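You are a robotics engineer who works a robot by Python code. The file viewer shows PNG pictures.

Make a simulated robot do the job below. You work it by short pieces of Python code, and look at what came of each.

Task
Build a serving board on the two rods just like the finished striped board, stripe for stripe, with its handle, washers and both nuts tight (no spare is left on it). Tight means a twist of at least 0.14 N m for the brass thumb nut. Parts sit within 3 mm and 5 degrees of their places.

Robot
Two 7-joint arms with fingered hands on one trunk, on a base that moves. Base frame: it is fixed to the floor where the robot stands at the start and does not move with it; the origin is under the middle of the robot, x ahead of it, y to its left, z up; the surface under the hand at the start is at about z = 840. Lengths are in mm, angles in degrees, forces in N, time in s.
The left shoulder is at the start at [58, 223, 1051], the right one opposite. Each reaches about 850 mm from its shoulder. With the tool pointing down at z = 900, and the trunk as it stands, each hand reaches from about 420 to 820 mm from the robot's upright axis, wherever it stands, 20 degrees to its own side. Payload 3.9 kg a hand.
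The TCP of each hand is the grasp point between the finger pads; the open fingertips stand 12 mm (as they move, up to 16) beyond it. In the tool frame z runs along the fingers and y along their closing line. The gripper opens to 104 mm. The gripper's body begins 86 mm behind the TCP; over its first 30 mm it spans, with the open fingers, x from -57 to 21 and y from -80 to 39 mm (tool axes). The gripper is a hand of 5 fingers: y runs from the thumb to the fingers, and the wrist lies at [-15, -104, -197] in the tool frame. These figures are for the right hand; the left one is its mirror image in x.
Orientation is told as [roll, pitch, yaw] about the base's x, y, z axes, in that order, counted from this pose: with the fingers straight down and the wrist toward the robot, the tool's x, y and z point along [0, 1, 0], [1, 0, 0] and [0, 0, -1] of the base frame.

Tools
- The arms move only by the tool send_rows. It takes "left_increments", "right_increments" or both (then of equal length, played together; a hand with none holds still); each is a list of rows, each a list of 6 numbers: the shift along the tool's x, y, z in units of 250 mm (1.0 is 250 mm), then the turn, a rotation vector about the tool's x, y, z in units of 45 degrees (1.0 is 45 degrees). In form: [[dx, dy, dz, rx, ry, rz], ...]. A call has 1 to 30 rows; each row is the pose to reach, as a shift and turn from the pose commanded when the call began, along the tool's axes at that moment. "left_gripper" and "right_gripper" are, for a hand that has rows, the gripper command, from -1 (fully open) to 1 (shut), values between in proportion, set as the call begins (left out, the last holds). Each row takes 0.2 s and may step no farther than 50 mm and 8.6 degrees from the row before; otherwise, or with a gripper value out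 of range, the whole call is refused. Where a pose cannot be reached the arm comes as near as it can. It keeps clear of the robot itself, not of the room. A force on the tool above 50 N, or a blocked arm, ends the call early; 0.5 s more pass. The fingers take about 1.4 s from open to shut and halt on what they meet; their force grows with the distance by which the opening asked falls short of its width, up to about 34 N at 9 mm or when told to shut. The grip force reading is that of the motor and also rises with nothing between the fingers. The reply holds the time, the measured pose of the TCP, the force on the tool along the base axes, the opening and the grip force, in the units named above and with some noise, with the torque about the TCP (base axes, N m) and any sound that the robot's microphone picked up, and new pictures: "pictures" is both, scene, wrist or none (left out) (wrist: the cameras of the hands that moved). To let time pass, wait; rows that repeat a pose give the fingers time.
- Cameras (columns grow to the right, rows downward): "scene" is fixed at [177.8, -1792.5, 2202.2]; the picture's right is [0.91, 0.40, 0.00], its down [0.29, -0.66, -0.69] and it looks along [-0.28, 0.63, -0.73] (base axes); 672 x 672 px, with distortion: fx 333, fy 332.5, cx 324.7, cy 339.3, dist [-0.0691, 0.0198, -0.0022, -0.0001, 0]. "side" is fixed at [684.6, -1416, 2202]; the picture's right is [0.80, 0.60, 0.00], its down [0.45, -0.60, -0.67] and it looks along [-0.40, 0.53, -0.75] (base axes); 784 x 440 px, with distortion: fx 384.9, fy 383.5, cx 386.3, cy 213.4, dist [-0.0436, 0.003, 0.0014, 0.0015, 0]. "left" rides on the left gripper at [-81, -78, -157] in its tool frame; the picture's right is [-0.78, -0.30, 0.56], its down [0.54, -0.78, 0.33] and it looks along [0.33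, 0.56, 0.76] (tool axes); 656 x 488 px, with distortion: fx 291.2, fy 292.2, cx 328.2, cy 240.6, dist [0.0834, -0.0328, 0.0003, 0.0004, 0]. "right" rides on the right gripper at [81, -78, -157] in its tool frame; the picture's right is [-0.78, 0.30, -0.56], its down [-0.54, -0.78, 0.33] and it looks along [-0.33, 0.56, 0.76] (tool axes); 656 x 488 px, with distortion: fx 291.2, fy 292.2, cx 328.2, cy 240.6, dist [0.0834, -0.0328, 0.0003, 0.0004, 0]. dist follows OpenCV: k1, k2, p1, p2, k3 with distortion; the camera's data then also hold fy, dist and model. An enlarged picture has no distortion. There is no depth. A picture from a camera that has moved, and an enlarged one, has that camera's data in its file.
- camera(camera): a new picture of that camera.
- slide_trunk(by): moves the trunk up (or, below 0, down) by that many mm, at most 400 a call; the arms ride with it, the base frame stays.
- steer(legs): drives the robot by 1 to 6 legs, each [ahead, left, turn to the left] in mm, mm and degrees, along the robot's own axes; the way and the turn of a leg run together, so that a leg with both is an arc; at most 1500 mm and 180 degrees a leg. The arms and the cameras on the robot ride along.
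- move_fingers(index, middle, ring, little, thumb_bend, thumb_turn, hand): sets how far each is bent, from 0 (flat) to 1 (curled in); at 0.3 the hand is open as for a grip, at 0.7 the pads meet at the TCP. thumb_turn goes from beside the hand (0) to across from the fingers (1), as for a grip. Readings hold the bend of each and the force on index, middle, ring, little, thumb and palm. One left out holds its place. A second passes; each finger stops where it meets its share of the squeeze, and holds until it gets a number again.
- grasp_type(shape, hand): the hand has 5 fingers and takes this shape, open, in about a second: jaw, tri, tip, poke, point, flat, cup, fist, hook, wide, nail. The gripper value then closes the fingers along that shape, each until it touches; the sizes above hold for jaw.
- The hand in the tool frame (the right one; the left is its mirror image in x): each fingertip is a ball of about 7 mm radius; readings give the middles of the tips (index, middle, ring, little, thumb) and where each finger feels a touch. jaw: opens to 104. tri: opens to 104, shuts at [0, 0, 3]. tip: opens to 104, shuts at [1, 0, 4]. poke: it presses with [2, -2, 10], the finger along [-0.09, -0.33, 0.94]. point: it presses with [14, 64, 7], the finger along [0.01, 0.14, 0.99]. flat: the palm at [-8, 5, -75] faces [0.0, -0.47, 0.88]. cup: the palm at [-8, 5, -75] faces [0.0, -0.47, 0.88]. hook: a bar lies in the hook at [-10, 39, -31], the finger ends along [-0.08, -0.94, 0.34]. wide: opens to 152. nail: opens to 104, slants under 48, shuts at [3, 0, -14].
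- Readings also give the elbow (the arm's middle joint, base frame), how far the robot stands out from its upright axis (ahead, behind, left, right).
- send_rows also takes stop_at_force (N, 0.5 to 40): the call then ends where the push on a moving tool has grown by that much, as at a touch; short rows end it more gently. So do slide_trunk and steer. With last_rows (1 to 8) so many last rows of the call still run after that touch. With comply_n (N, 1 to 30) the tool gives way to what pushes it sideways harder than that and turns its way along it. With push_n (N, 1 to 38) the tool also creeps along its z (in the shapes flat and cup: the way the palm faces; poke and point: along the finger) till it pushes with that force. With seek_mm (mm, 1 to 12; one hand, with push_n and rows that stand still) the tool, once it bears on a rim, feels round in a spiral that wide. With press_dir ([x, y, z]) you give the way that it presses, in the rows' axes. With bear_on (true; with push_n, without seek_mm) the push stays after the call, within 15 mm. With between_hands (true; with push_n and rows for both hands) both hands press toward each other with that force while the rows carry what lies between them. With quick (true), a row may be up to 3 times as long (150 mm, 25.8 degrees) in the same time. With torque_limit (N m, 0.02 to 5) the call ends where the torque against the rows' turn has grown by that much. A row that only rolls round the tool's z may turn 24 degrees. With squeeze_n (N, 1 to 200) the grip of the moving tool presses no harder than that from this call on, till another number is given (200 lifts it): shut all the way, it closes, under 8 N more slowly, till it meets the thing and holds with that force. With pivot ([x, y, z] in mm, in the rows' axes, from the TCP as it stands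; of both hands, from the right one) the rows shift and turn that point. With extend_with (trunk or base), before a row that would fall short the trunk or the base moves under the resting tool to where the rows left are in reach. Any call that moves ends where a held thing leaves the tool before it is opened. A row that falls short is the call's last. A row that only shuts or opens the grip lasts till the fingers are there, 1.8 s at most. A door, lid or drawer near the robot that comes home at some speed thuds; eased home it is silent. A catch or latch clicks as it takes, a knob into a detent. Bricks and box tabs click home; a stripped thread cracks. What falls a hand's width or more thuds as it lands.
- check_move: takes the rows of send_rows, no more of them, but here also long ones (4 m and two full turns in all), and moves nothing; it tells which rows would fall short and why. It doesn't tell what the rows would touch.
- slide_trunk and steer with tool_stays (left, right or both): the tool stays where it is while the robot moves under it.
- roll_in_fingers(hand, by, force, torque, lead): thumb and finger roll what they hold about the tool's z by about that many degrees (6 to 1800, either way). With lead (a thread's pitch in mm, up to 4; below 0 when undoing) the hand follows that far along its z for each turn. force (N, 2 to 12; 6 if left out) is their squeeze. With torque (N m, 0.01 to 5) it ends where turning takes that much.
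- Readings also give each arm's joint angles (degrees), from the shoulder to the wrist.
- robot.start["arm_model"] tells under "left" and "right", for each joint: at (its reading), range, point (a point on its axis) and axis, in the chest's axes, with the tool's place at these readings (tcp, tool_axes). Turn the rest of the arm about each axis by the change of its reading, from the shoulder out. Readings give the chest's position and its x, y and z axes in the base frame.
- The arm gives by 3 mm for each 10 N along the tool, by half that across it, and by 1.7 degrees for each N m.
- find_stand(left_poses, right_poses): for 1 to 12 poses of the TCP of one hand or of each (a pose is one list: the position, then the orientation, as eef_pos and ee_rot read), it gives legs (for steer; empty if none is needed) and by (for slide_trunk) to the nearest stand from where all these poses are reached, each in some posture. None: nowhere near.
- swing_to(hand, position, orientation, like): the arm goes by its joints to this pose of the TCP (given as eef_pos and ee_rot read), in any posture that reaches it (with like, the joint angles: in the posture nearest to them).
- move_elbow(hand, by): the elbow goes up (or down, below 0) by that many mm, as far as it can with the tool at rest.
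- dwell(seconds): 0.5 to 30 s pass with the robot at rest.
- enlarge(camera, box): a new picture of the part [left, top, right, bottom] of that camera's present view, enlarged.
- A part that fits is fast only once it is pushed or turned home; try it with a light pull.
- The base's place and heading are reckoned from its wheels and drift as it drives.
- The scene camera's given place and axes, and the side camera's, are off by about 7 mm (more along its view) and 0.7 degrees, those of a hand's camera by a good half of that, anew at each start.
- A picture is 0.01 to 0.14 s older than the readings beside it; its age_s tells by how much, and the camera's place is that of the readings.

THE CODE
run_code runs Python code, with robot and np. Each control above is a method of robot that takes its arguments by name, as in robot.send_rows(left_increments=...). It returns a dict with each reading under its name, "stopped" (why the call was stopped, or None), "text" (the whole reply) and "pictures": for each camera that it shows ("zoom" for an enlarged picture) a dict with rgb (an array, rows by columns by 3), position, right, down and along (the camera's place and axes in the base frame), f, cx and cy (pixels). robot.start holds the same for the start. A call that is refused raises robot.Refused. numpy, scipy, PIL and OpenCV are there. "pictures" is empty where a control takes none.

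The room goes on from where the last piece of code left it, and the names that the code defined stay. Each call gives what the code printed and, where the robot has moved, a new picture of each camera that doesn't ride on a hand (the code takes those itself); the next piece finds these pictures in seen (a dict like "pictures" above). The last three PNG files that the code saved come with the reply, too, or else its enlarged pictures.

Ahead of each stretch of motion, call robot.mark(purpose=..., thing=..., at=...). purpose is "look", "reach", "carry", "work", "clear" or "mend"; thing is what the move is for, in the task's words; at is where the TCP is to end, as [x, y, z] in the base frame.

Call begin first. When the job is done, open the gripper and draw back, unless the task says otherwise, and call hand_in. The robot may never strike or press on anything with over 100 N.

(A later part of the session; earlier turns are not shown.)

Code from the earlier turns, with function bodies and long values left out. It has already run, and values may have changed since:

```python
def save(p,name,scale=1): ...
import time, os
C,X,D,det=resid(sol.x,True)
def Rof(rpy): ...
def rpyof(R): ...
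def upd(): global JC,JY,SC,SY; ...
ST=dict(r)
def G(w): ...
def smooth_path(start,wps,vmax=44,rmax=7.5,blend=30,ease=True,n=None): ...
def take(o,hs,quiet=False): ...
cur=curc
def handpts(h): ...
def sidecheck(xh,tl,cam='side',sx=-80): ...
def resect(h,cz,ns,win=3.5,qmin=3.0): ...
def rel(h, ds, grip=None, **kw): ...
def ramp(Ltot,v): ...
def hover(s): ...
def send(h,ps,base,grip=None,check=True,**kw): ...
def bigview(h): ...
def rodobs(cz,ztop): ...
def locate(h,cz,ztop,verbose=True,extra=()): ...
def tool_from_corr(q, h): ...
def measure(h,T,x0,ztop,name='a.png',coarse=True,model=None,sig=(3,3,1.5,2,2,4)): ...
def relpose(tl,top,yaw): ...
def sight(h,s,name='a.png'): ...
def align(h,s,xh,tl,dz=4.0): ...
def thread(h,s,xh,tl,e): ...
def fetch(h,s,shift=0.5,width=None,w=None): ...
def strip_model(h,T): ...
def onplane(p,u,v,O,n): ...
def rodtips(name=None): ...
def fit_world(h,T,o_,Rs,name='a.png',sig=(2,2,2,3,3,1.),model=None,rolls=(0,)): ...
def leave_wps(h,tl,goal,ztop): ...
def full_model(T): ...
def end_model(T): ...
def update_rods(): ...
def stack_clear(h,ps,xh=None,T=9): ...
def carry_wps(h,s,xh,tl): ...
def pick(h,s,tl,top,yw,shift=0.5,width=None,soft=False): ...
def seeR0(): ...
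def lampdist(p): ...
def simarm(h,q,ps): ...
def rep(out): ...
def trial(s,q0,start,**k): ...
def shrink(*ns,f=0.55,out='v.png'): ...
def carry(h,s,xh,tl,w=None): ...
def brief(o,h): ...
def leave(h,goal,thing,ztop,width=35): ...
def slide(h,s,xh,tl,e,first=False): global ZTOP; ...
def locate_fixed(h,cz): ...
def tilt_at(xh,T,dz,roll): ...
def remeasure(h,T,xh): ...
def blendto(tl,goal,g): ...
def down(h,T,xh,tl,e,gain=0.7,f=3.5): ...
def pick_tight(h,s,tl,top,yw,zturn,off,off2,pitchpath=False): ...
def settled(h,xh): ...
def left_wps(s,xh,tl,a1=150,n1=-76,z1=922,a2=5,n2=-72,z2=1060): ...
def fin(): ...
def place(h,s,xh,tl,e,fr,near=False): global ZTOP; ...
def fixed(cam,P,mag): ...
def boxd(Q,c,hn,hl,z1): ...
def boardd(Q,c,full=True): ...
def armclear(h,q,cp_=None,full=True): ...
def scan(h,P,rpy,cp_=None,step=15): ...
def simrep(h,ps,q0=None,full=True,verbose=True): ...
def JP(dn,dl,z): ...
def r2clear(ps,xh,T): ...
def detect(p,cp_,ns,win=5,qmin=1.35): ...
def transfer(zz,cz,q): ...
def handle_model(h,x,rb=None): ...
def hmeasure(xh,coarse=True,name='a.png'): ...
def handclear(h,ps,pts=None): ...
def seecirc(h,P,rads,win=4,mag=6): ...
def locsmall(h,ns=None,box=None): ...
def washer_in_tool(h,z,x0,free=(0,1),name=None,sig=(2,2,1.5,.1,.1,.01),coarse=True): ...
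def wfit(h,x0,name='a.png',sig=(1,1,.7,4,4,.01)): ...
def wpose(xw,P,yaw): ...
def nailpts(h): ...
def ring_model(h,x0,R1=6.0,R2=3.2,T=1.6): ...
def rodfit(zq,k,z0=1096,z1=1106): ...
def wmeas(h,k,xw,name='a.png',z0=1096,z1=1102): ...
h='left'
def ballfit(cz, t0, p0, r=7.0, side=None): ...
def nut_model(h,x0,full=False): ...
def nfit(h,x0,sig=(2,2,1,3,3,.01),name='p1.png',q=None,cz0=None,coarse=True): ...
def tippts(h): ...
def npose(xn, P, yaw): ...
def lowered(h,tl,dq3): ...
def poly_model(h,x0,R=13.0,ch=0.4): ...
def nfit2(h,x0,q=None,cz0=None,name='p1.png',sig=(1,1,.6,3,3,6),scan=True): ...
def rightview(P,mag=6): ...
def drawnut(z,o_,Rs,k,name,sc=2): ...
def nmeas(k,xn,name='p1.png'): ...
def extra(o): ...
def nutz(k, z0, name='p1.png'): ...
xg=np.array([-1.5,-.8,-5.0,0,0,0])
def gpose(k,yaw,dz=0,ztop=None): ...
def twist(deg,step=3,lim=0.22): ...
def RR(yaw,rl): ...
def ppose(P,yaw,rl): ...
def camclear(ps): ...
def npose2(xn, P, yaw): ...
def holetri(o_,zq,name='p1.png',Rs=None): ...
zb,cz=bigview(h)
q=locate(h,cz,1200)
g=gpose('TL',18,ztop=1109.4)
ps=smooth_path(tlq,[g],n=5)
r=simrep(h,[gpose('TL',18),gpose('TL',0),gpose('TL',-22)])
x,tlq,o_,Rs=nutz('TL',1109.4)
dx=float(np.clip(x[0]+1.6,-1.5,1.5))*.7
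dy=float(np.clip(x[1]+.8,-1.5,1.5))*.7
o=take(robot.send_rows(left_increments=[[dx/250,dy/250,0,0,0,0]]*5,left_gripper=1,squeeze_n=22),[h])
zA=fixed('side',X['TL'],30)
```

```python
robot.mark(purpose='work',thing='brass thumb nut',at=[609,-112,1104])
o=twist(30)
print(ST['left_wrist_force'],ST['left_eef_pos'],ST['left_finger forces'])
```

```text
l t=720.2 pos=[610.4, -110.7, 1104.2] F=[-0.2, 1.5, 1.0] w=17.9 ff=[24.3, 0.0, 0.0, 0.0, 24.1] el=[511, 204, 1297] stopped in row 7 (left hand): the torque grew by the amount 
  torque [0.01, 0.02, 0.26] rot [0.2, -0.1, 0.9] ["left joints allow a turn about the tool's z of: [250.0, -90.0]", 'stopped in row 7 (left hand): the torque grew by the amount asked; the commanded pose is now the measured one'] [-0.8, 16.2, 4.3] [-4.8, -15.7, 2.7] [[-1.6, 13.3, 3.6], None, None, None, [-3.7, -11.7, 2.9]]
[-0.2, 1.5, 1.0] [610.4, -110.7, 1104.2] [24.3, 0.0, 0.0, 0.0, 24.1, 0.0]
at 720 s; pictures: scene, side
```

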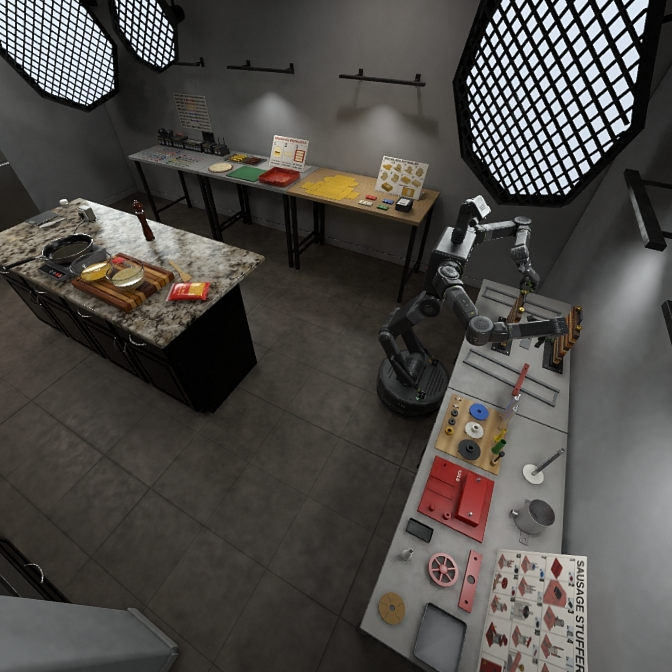

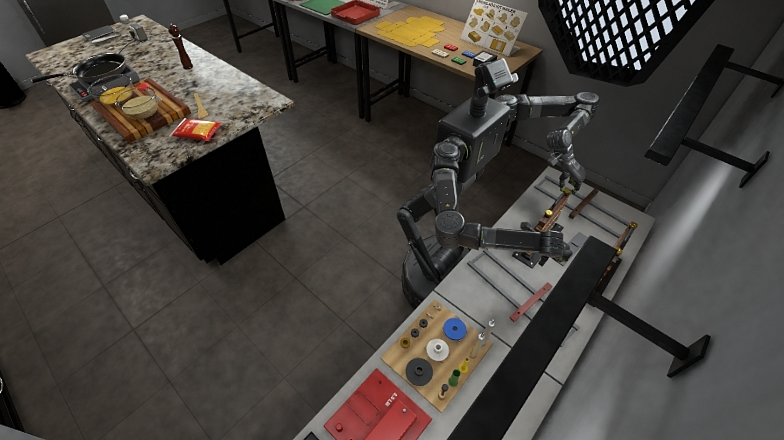

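```python
zB=fixed('side',X['TL'],6)
from PIL import Image
def sv(a,n): Image.fromarray(np.asarray(a).astype(np.uint8)).save(n)
sv(np.hstack([zA['rgb'],zB['rgb']]) if zA['rgb'].shape==zB['rgb'].shape else zB['rgb'],'p1.png')
p=robot.camera(camera='left')['pictures']['left']; sv(p['rgb'],'p2.png')
cp=np.array(ST['chest position'],float)
tl=cur(h); print(tl[0],rpyof(tl[1]), ST['left_joint angles'])
for end,yaw in (((600,0,1135),10),((590,30,1130),20),((570,40,1120),20),((560,60,1100),25),((600,20,1140),0)):
    ps=smooth_path(tl,[(tl[0]+[0,0,32],tl[1]),(np.array(end,float),Rof([0,0,yaw]))],blend=12)
    print(end,yaw,len(ps),handclear(h,[tl]+ps,tippts(h))); simrep(h,[tl]+ps)
```

```text
[ 609.1 -110.8 1105.7] [ 0.2 -0.1  0.9] [98.4, 39.7, -89.7, 129.4, 61.4, -93.7, 94.3]
(600, 0, 1135) 10 5 [0.0, 212.0]
  sim {'fore': 81, 'cam': 129, 'ref': 298, 'lamp': 69, 'err': 0.0, 'jm': 9, 'q': [102.0, 59.0, -87.0, 135.0, 67.0, -95.0, 89.0], 'el': [434.0, 292.0, 1300.0]}
(590, 30, 1130) 20 6 [0.0, 212.0]
  sim {'fore': 80, 'cam': 129, 'ref': 298, 'lamp': 66, 'err': 0.0, 'jm': 6, 'q': [102.0, 62.0, -88.0, 138.0, 67.0, -100.0, 96.0], 'el': [421.0, 303.0, 1298.0]}
(570, 40, 1120) 20 6 [0.0, 212.0]
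  sim {'fore': 81, 'cam': 130, 'ref': 298, 'lamp': 66, 'err': 0.0, 'jm': 2, 'q': [102.0, 66.0, -88.0, 142.0, 66.0, -100.0, 97.0], 'el': [405.0, 314.0, 1292.0]}
(560, 60, 1100) 25 7 [0.0, 212.0]
  sim {'fore': 81, 'cam': 129, 'ref': 298, 'lamp': 70, 'err': 2.0, 'jm': 0, 'q': [99.0, 69.0, -90.0, 144.0, 63.0, -101.0, 101.0], 'el': [391.0, 324.0, 1283.0]}
(600, 20, 1140) 0 5 [0.0, 212.0]
  sim {'fore': 82, 'cam': 130, 'ref': 298, 'lamp': 64, 'err': 0.0, 'jm': 8, 'q': [102.0, 67.0, -85.0, 136.0, 69.0, -87.0, 73.0], 'el': [398.0, 318.0, 1292.0]}
at 720 s; pictures: p1.png, p2.png
```

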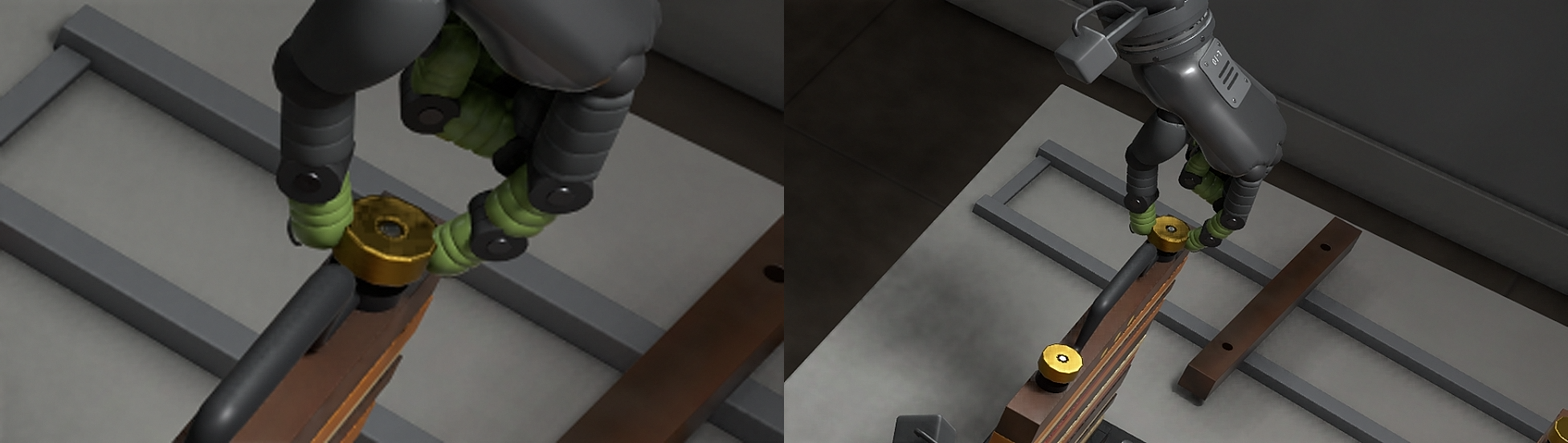

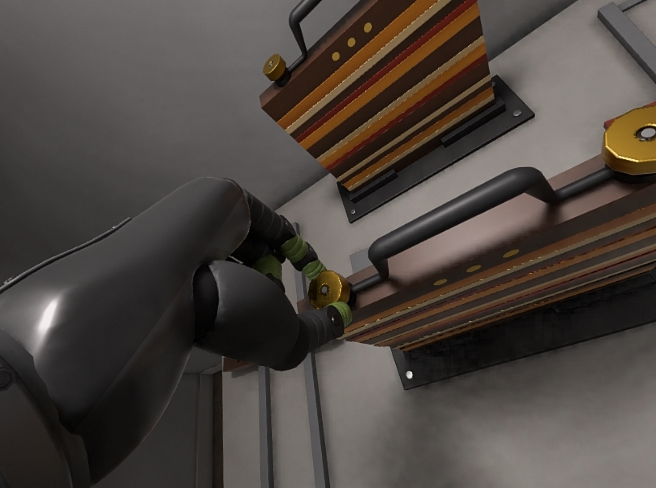

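```python
res=[]
simrep(h,[tl,tl])
for ex in (620,660,700):
  for ey in (-60,-20,20):
    for ez in (1105,1135,1160):
      for yaw in (0,20,40):
        end=np.array([ex,ey,ez],float)
        ps=smooth_path(tl,[(tl[0]+[0,0,30],tl[1]),(end,Rof([0,0,yaw]))],blend=12)
        r=simrep(h,[tl]+ps,verbose=False)
        hc=handclear(h,[ps[-1],ps[-1]],tippts(h))
        res.append((r['lamp'],hc,ex,ey,ez,yaw,len(ps),r['jm'],r['err'],r['fore'],r['ref'],r['el']))
res=[r for r in res if r[1][0]>=60]
for r in sorted(res,key=lambda r:-r[0])[:25]: print(r)
```

```text
sim {'fore': 73, 'cam': 121, 'ref': 294, 'lamp': 113, 'err': 0.0, 'jm': 15, 'q': [98.0, 39.0, -90.0, 129.0, 61.0, -94.0, 94.0], 'el': [510.0, 205.0, 1299.0]}
(99, [64.0, 153.0], 700, -60, 1135, 20, 5, 15, 0.0, 81, 231, [507.0, 207.0, 1310.0])
(99, [67.0, 160.0], 700, -20, 1105, 20, 5, 15, 0.0, 82, 228, [487.0, 241.0, 1292.0])
(98, [79.0, 167.0], 700, -60, 1160, 40, 8, 5, 0.0, 81, 231, [522.0, 173.0, 1327.0])
(97, [81.0, 174.0], 700, -20, 1135, 40, 8, 8, 0.0, 81, 217, [506.0, 208.0, 1311.0])
(97, [87.0, 190.0], 700, 20, 1105, 40, 8, 11, 0.0, 81, 209, [486.0, 241.0, 1294.0])
(95, [68.0, 143.0], 700, -60, 1135, 0, 5, 15, 0.0, 80, 235, [488.0, 237.0, 1301.0])
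(95, [75.0, 149.0], 700, -20, 1105, 0, 5, 15, 0.0, 82, 235, [464.0, 267.0, 1285.0])
(94, [60.0, 210.0], 660, -20, 1135, 40, 8, 5, 0.0, 81, 248, [500.0, 218.0, 1313.0])
(94, [80.0, 224.0], 660, 20, 1105, 40, 8, 8, 0.0, 81, 240, [477.0, 252.0, 1294.0])
(92, [79.0, 162.0], 700, -60, 1160, 20, 5, 15, 0.0, 81, 245, [506.0, 205.0, 1321.0])
(91, [83.0, 169.0], 700, -20, 1135, 20, 5, 15, 0.0, 82, 242, [486.0, 239.0, 1305.0])
(91, [99.0, 186.0], 700, 20, 1105, 20, 6, 15, 0.0, 81, 240, [462.0, 269.0, 1288.0])
(90, [96.0, 180.0], 700, -20, 1160, 40, 8, 6, 0.0, 81, 234, [505.0, 206.0, 1323.0])
(89, [78.0, 259.0], 620, 20, 1105, 40, 8, 5, 0.0, 81, 274, [469.0, 261.0, 1295.0])
(89, [104.0, 193.0], 700, 20, 1135, 40, 8, 9, 0.0, 81, 227, [485.0, 239.0, 1307.0])
(87, [82.0, 154.0], 700, -60, 1160, 0, 5, 15, 0.0, 80, 249, [488.0, 235.0, 1311.0])
(86, [85.0, 160.0], 700, -20, 1135, 0, 5, 15, 0.0, 82, 249, [464.0, 266.0, 1296.0])
(86, [105.0, 173.0], 700, 20, 1105, 0, 6, 15, 0.0, 81, 253, [437.0, 292.0, 1281.0])
(85, [85.0, 215.0], 660, 20, 1105, 20, 6, 15, 0.0, 80, 273, [449.0, 281.0, 1288.0])
(84, [61.0, 202.0], 660, -20, 1135, 20, 5, 15, 0.0, 81, 275, [477.0, 250.0, 1306.0])
(84, [78.0, 216.0], 660, -20, 1160, 40, 8, 3, 0.0, 81, 263, [498.0, 217.0, 1325.0])
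(82, [92.0, 227.0], 660, 20, 1135, 40, 8, 6, 0.0, 81, 256, [476.0, 251.0, 1308.0])
(82, [97.0, 178.0], 700, -20, 1160, 20, 5, 15, 0.0, 82, 256, [485.0, 237.0, 1316.0])
(81, [111.0, 193.0], 700, 20, 1135, 20, 6, 15, 0.0, 81, 258, [462.0, 268.0, 1300.0])
(80, [78.0, 247.0], 620, 20, 1105, 20, 5, 12, 0.0, 82, 298, [438.0, 291.0, 1289.0])
at 720 s; pictures: none, as the robot has not moved
```

```python
res=[]
for ex in (690,720,750):
  for ey in (10,40,70):
    for ez in (1060,1090,1120):
      for yaw in (20,35):
        end=np.array([ex,ey,ez],float)
        mid=tl[0]+(end-tl[0])*0.45; mid[2]=1134
        ps=smooth_path(tl,[(tl[0]+[0,0,28],tl[1]),(mid,Rof([0,0,yaw*.55])),(end,Rof([0,0,yaw]))],blend=14)
        r=simrep(h,[tl]+ps,verbose=False)
        hc=handclear(h,[ps[-1],ps[-1]],tippts(h))
        res.append((r['lamp'],hc,ex,ey,ez,yaw,len(ps),r['jm'],r['err'],r['fore'],r['ref'],r['el']))
res=[r for r in res if r[1][0]>=95]
for r in sorted(res,key=lambda r:-r[0])[:15]: print(r)
print(handclear('right',[cur('right'),cur('right')],handpts('right')))
```

```text
(97, [98.0, 140.0], 750, 10, 1060, 35, 8, 15, 0.0, 81, 149, [501.0, 223.0, 1274.0])
(97, [105.0, 145.0], 750, 10, 1090, 35, 7, 15, 0.0, 81, 167, [501.0, 223.0, 1287.0])
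(97, [116.0, 146.0], 750, 10, 1120, 35, 7, 15, 0.0, 81, 187, [500.0, 221.0, 1300.0])
(95, [98.0, 169.0], 720, 10, 1120, 35, 7, 13, 0.0, 81, 207, [491.0, 233.0, 1300.0])
(94, [97.0, 142.0], 750, 10, 1060, 20, 7, 15, 0.0, 81, 173, [485.0, 244.0, 1270.0])
(94, [111.0, 144.0], 750, 10, 1090, 20, 7, 15, 0.0, 81, 191, [485.0, 244.0, 1283.0])
(94, [121.0, 145.0], 750, 10, 1120, 20, 7, 15, 0.0, 81, 209, [484.0, 243.0, 1295.0])
(94, [115.0, 146.0], 750, 40, 1060, 35, 8, 15, 0.0, 81, 155, [486.0, 243.0, 1273.0])
(93, [127.0, 167.0], 750, 40, 1090, 35, 8, 15, 0.0, 81, 175, [486.0, 243.0, 1285.0])
(93, [135.0, 168.0], 750, 40, 1120, 35, 7, 15, 0.0, 82, 196, [485.0, 242.0, 1297.0])
(92, [95.0, 169.0], 720, 40, 1060, 35, 8, 14, 0.0, 81, 179, [476.0, 255.0, 1273.0])
(92, [109.0, 187.0], 720, 40, 1090, 35, 7, 14, 0.0, 82, 196, [475.0, 255.0, 1285.0])
(91, [105.0, 168.0], 720, 10, 1120, 20, 6, 15, 0.0, 81, 231, [474.0, 255.0, 1295.0])
(91, [115.0, 165.0], 750, 40, 1060, 20, 8, 15, 0.0, 81, 180, [469.0, 263.0, 1269.0])
(91, [128.0, 165.0], 750, 40, 1090, 20, 7, 15, 0.0, 81, 197, [468.0, 263.0, 1281.0])
[138.0, 164.0]
at 720 s; pictures: none, as the robot has not moved
```

```python
end=np.array([740,10,1105.]); yaw=25
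mid=tl[0]+(end-tl[0])*0.45; mid[2]=1134
ps=smooth_path(tl,[(tl[0]+[0,0,30],tl[1]),(mid,Rof([0,0,yaw*.55])),(end,Rof([0,0,yaw]))],blend=12)
for p_ in ps: print(p_[0].round(),rpyof(p_[1]).round(), handclear(h,[p_,p_],tippts(h)))
simrep(h,[tl]+ps)
robot.mark(purpose='clear',thing='brass thumb nut',at=end.tolist())
o=send(h,[tl,tl,tl]+ps,tl,grip=G(44),squeeze_n=200)
print(extra(o))
```

```text
[ 609. -111. 1124.] [ 0. -0.  1.] [2.0, 214.0]
[ 627.  -94. 1135.] [ 0. -0.  5.] [13.0, 201.0]
[ 654.  -69. 1134.] [ 0. -0. 11.] [33.0, 184.0]
[ 681.  -45. 1129.] [ 0.  0. 16.] [54.0, 170.0]
[ 706.  -21. 1119.] [ 0.  0. 20.] [77.0, 159.0]
[ 731.    2. 1109.] [ 0.  0. 24.] [98.0, 154.0]
[ 740.   10. 1105.] [ 0.  0. 25.] [107.0, 151.0]
  sim {'fore': 81, 'cam': 129, 'ref': 199, 'lamp': 94, 'err': 0.0, 'jm': 15, 'q': [97.0, 47.0, -92.0, 105.0, 59.0, -91.0, 88.0], 'el': [487.0, 241.0, 1291.0]}
l t=724.5 pos=[743.0, 8.4, 1104.0] F=[-0.4, 0.0, -0.1] w=44.1 ff=[0.0, 0.0, 0.1, 0.0, 0.1] el=[482, 241, 1288] 
["left joints allow a turn about the tool's z of: [180.0, -120.0]"]
at 725 s; pictures: scene, side
```

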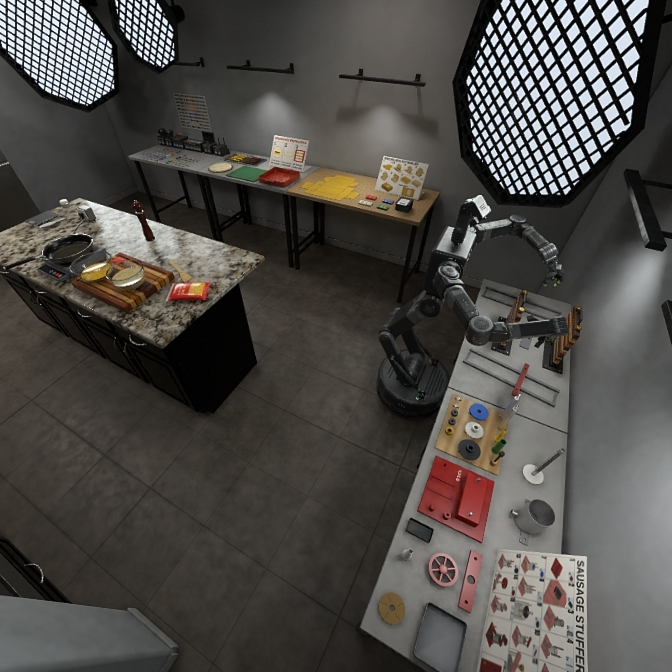

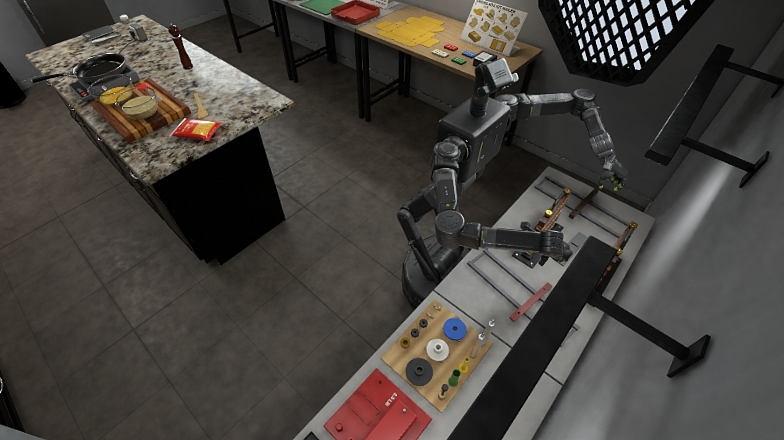

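```python
mid_=(X['TL']+X['TR'])/2+[0,0,-90]
z1=fixed('side',mid_,6); z2=fixed('scene',np.array([720,-200,980.]),4)
sv(z1['rgb'],'p1.png'); sv(z2['rgb'],'p2.png')
pl=robot.camera(camera='left')['pictures']['left']; pr=robot.camera(camera='right')['pictures']['right']
sv(np.hstack([pl['rgb'],pr['rgb']]),'p3.png')
```

```text
at 725 s; pictures: p1.png, p2.png, p3.png
```

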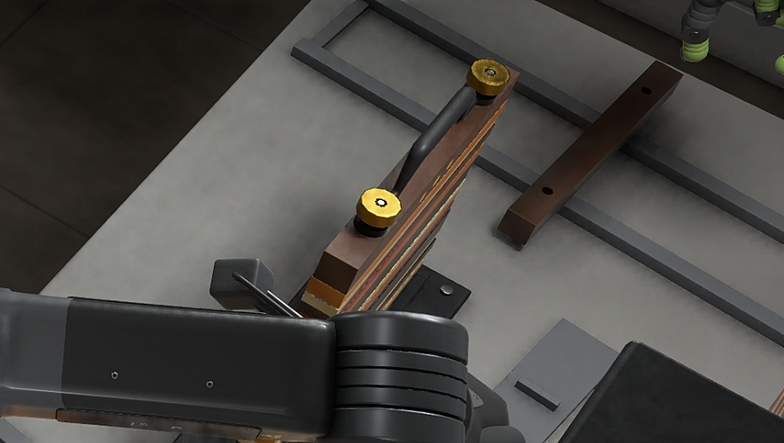

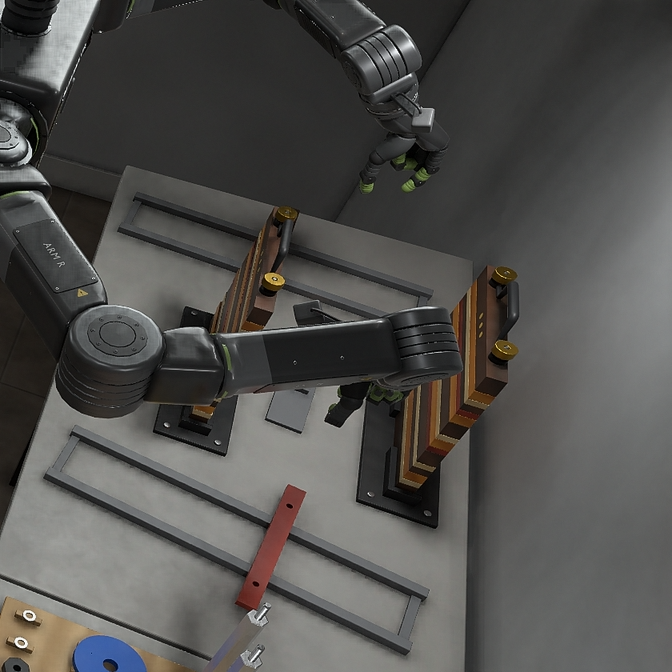

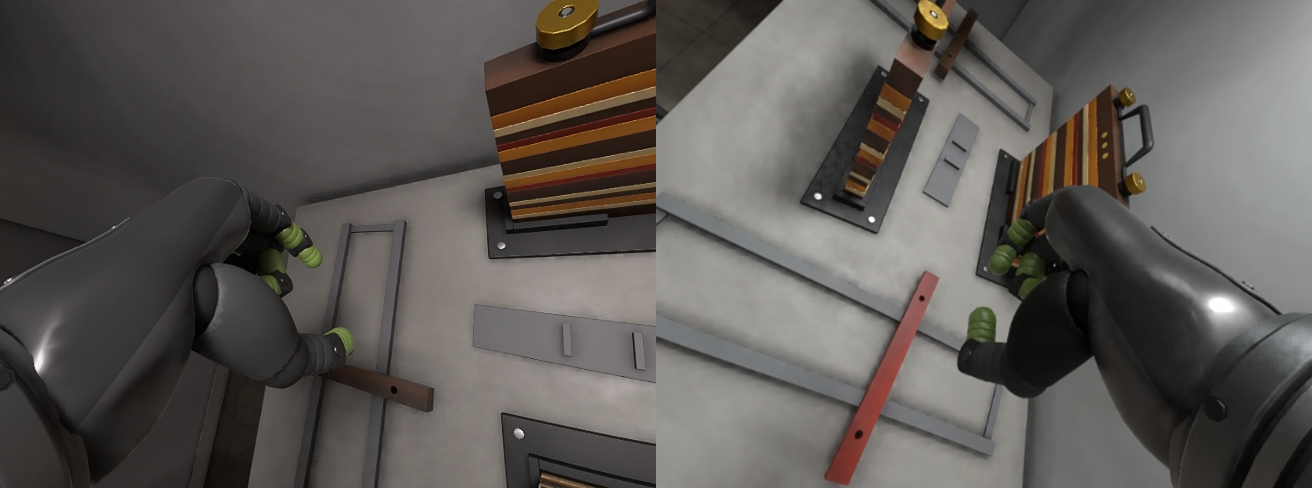

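```python
za=robot.enlarge(camera='right',box=[150,0,330,230])['pictures']['zoom']; sv(za['rgb'],'p1.png')
zb=robot.enlarge(camera='right',box=[330,70,520,290])['pictures']['zoom']; sv(zb['rgb'],'p2.png')
ims=[]
import cv2
for k in('TL','TR'):
    for cam in('side','scene'):
        z=fixed(cam,X[k],14)
        im=np.ascontiguousarray(z['rgb']).copy()
        d=X[k]-np.array(z['position']); zz=d@np.array(z['along'])
        u=z['cx']+z['f']*(d@np.array(z['right']))/zz; v=z['cy']+z['f']*(d@np.array(z['down']))/zz
        cv2.drawMarker(im,(int(round(u)),int(round(v))),(255,0,0),cv2.MARKER_CROSS,14,1)
        print(k,cam,'mm/px',zz/z['f'])
        u=int(u);v=int(v); ims.append(im[v-150:v+150,u-150:u+150])
sv(np.hstack(ims),'p3.png')
```

```text
TL side mm/px 0.29442217268542964
TL scene mm/px 0.39914300365915917
TR side mm/px 0.27776982066261185
TR scene mm/px 0.37435292941739495
at 725 s; pictures: p1.png, p2.png, p3.png
```

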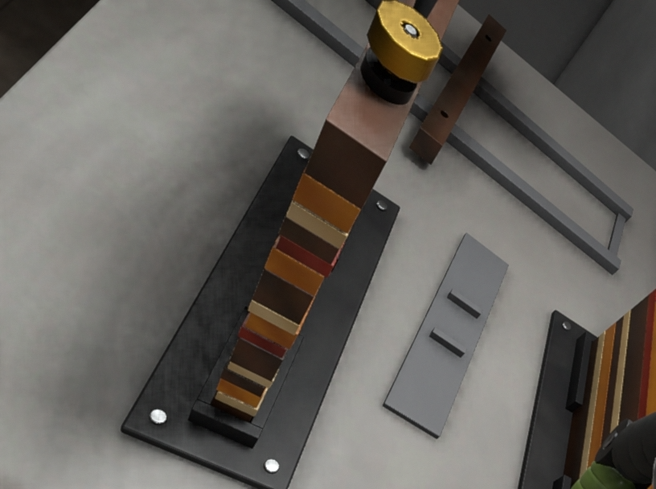

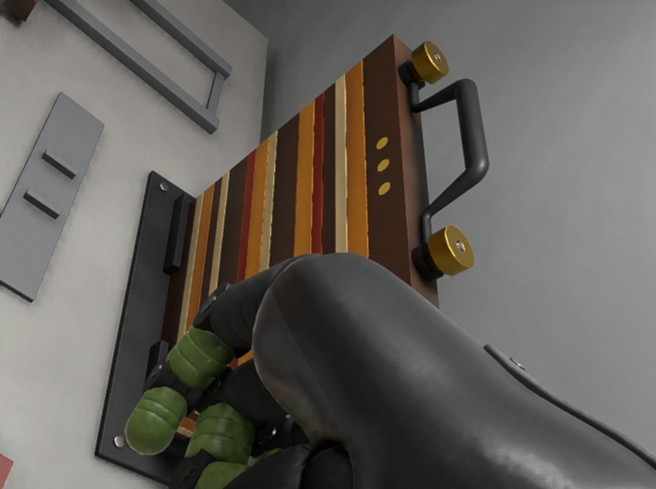

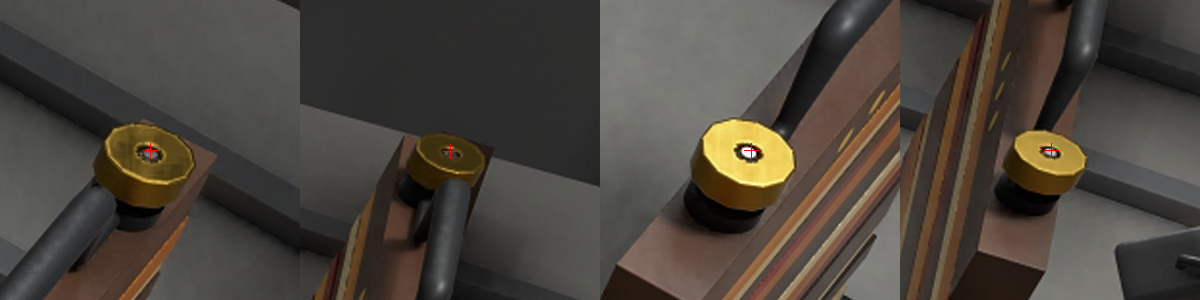

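Request:
hand_in()

```text
Handed in.
```

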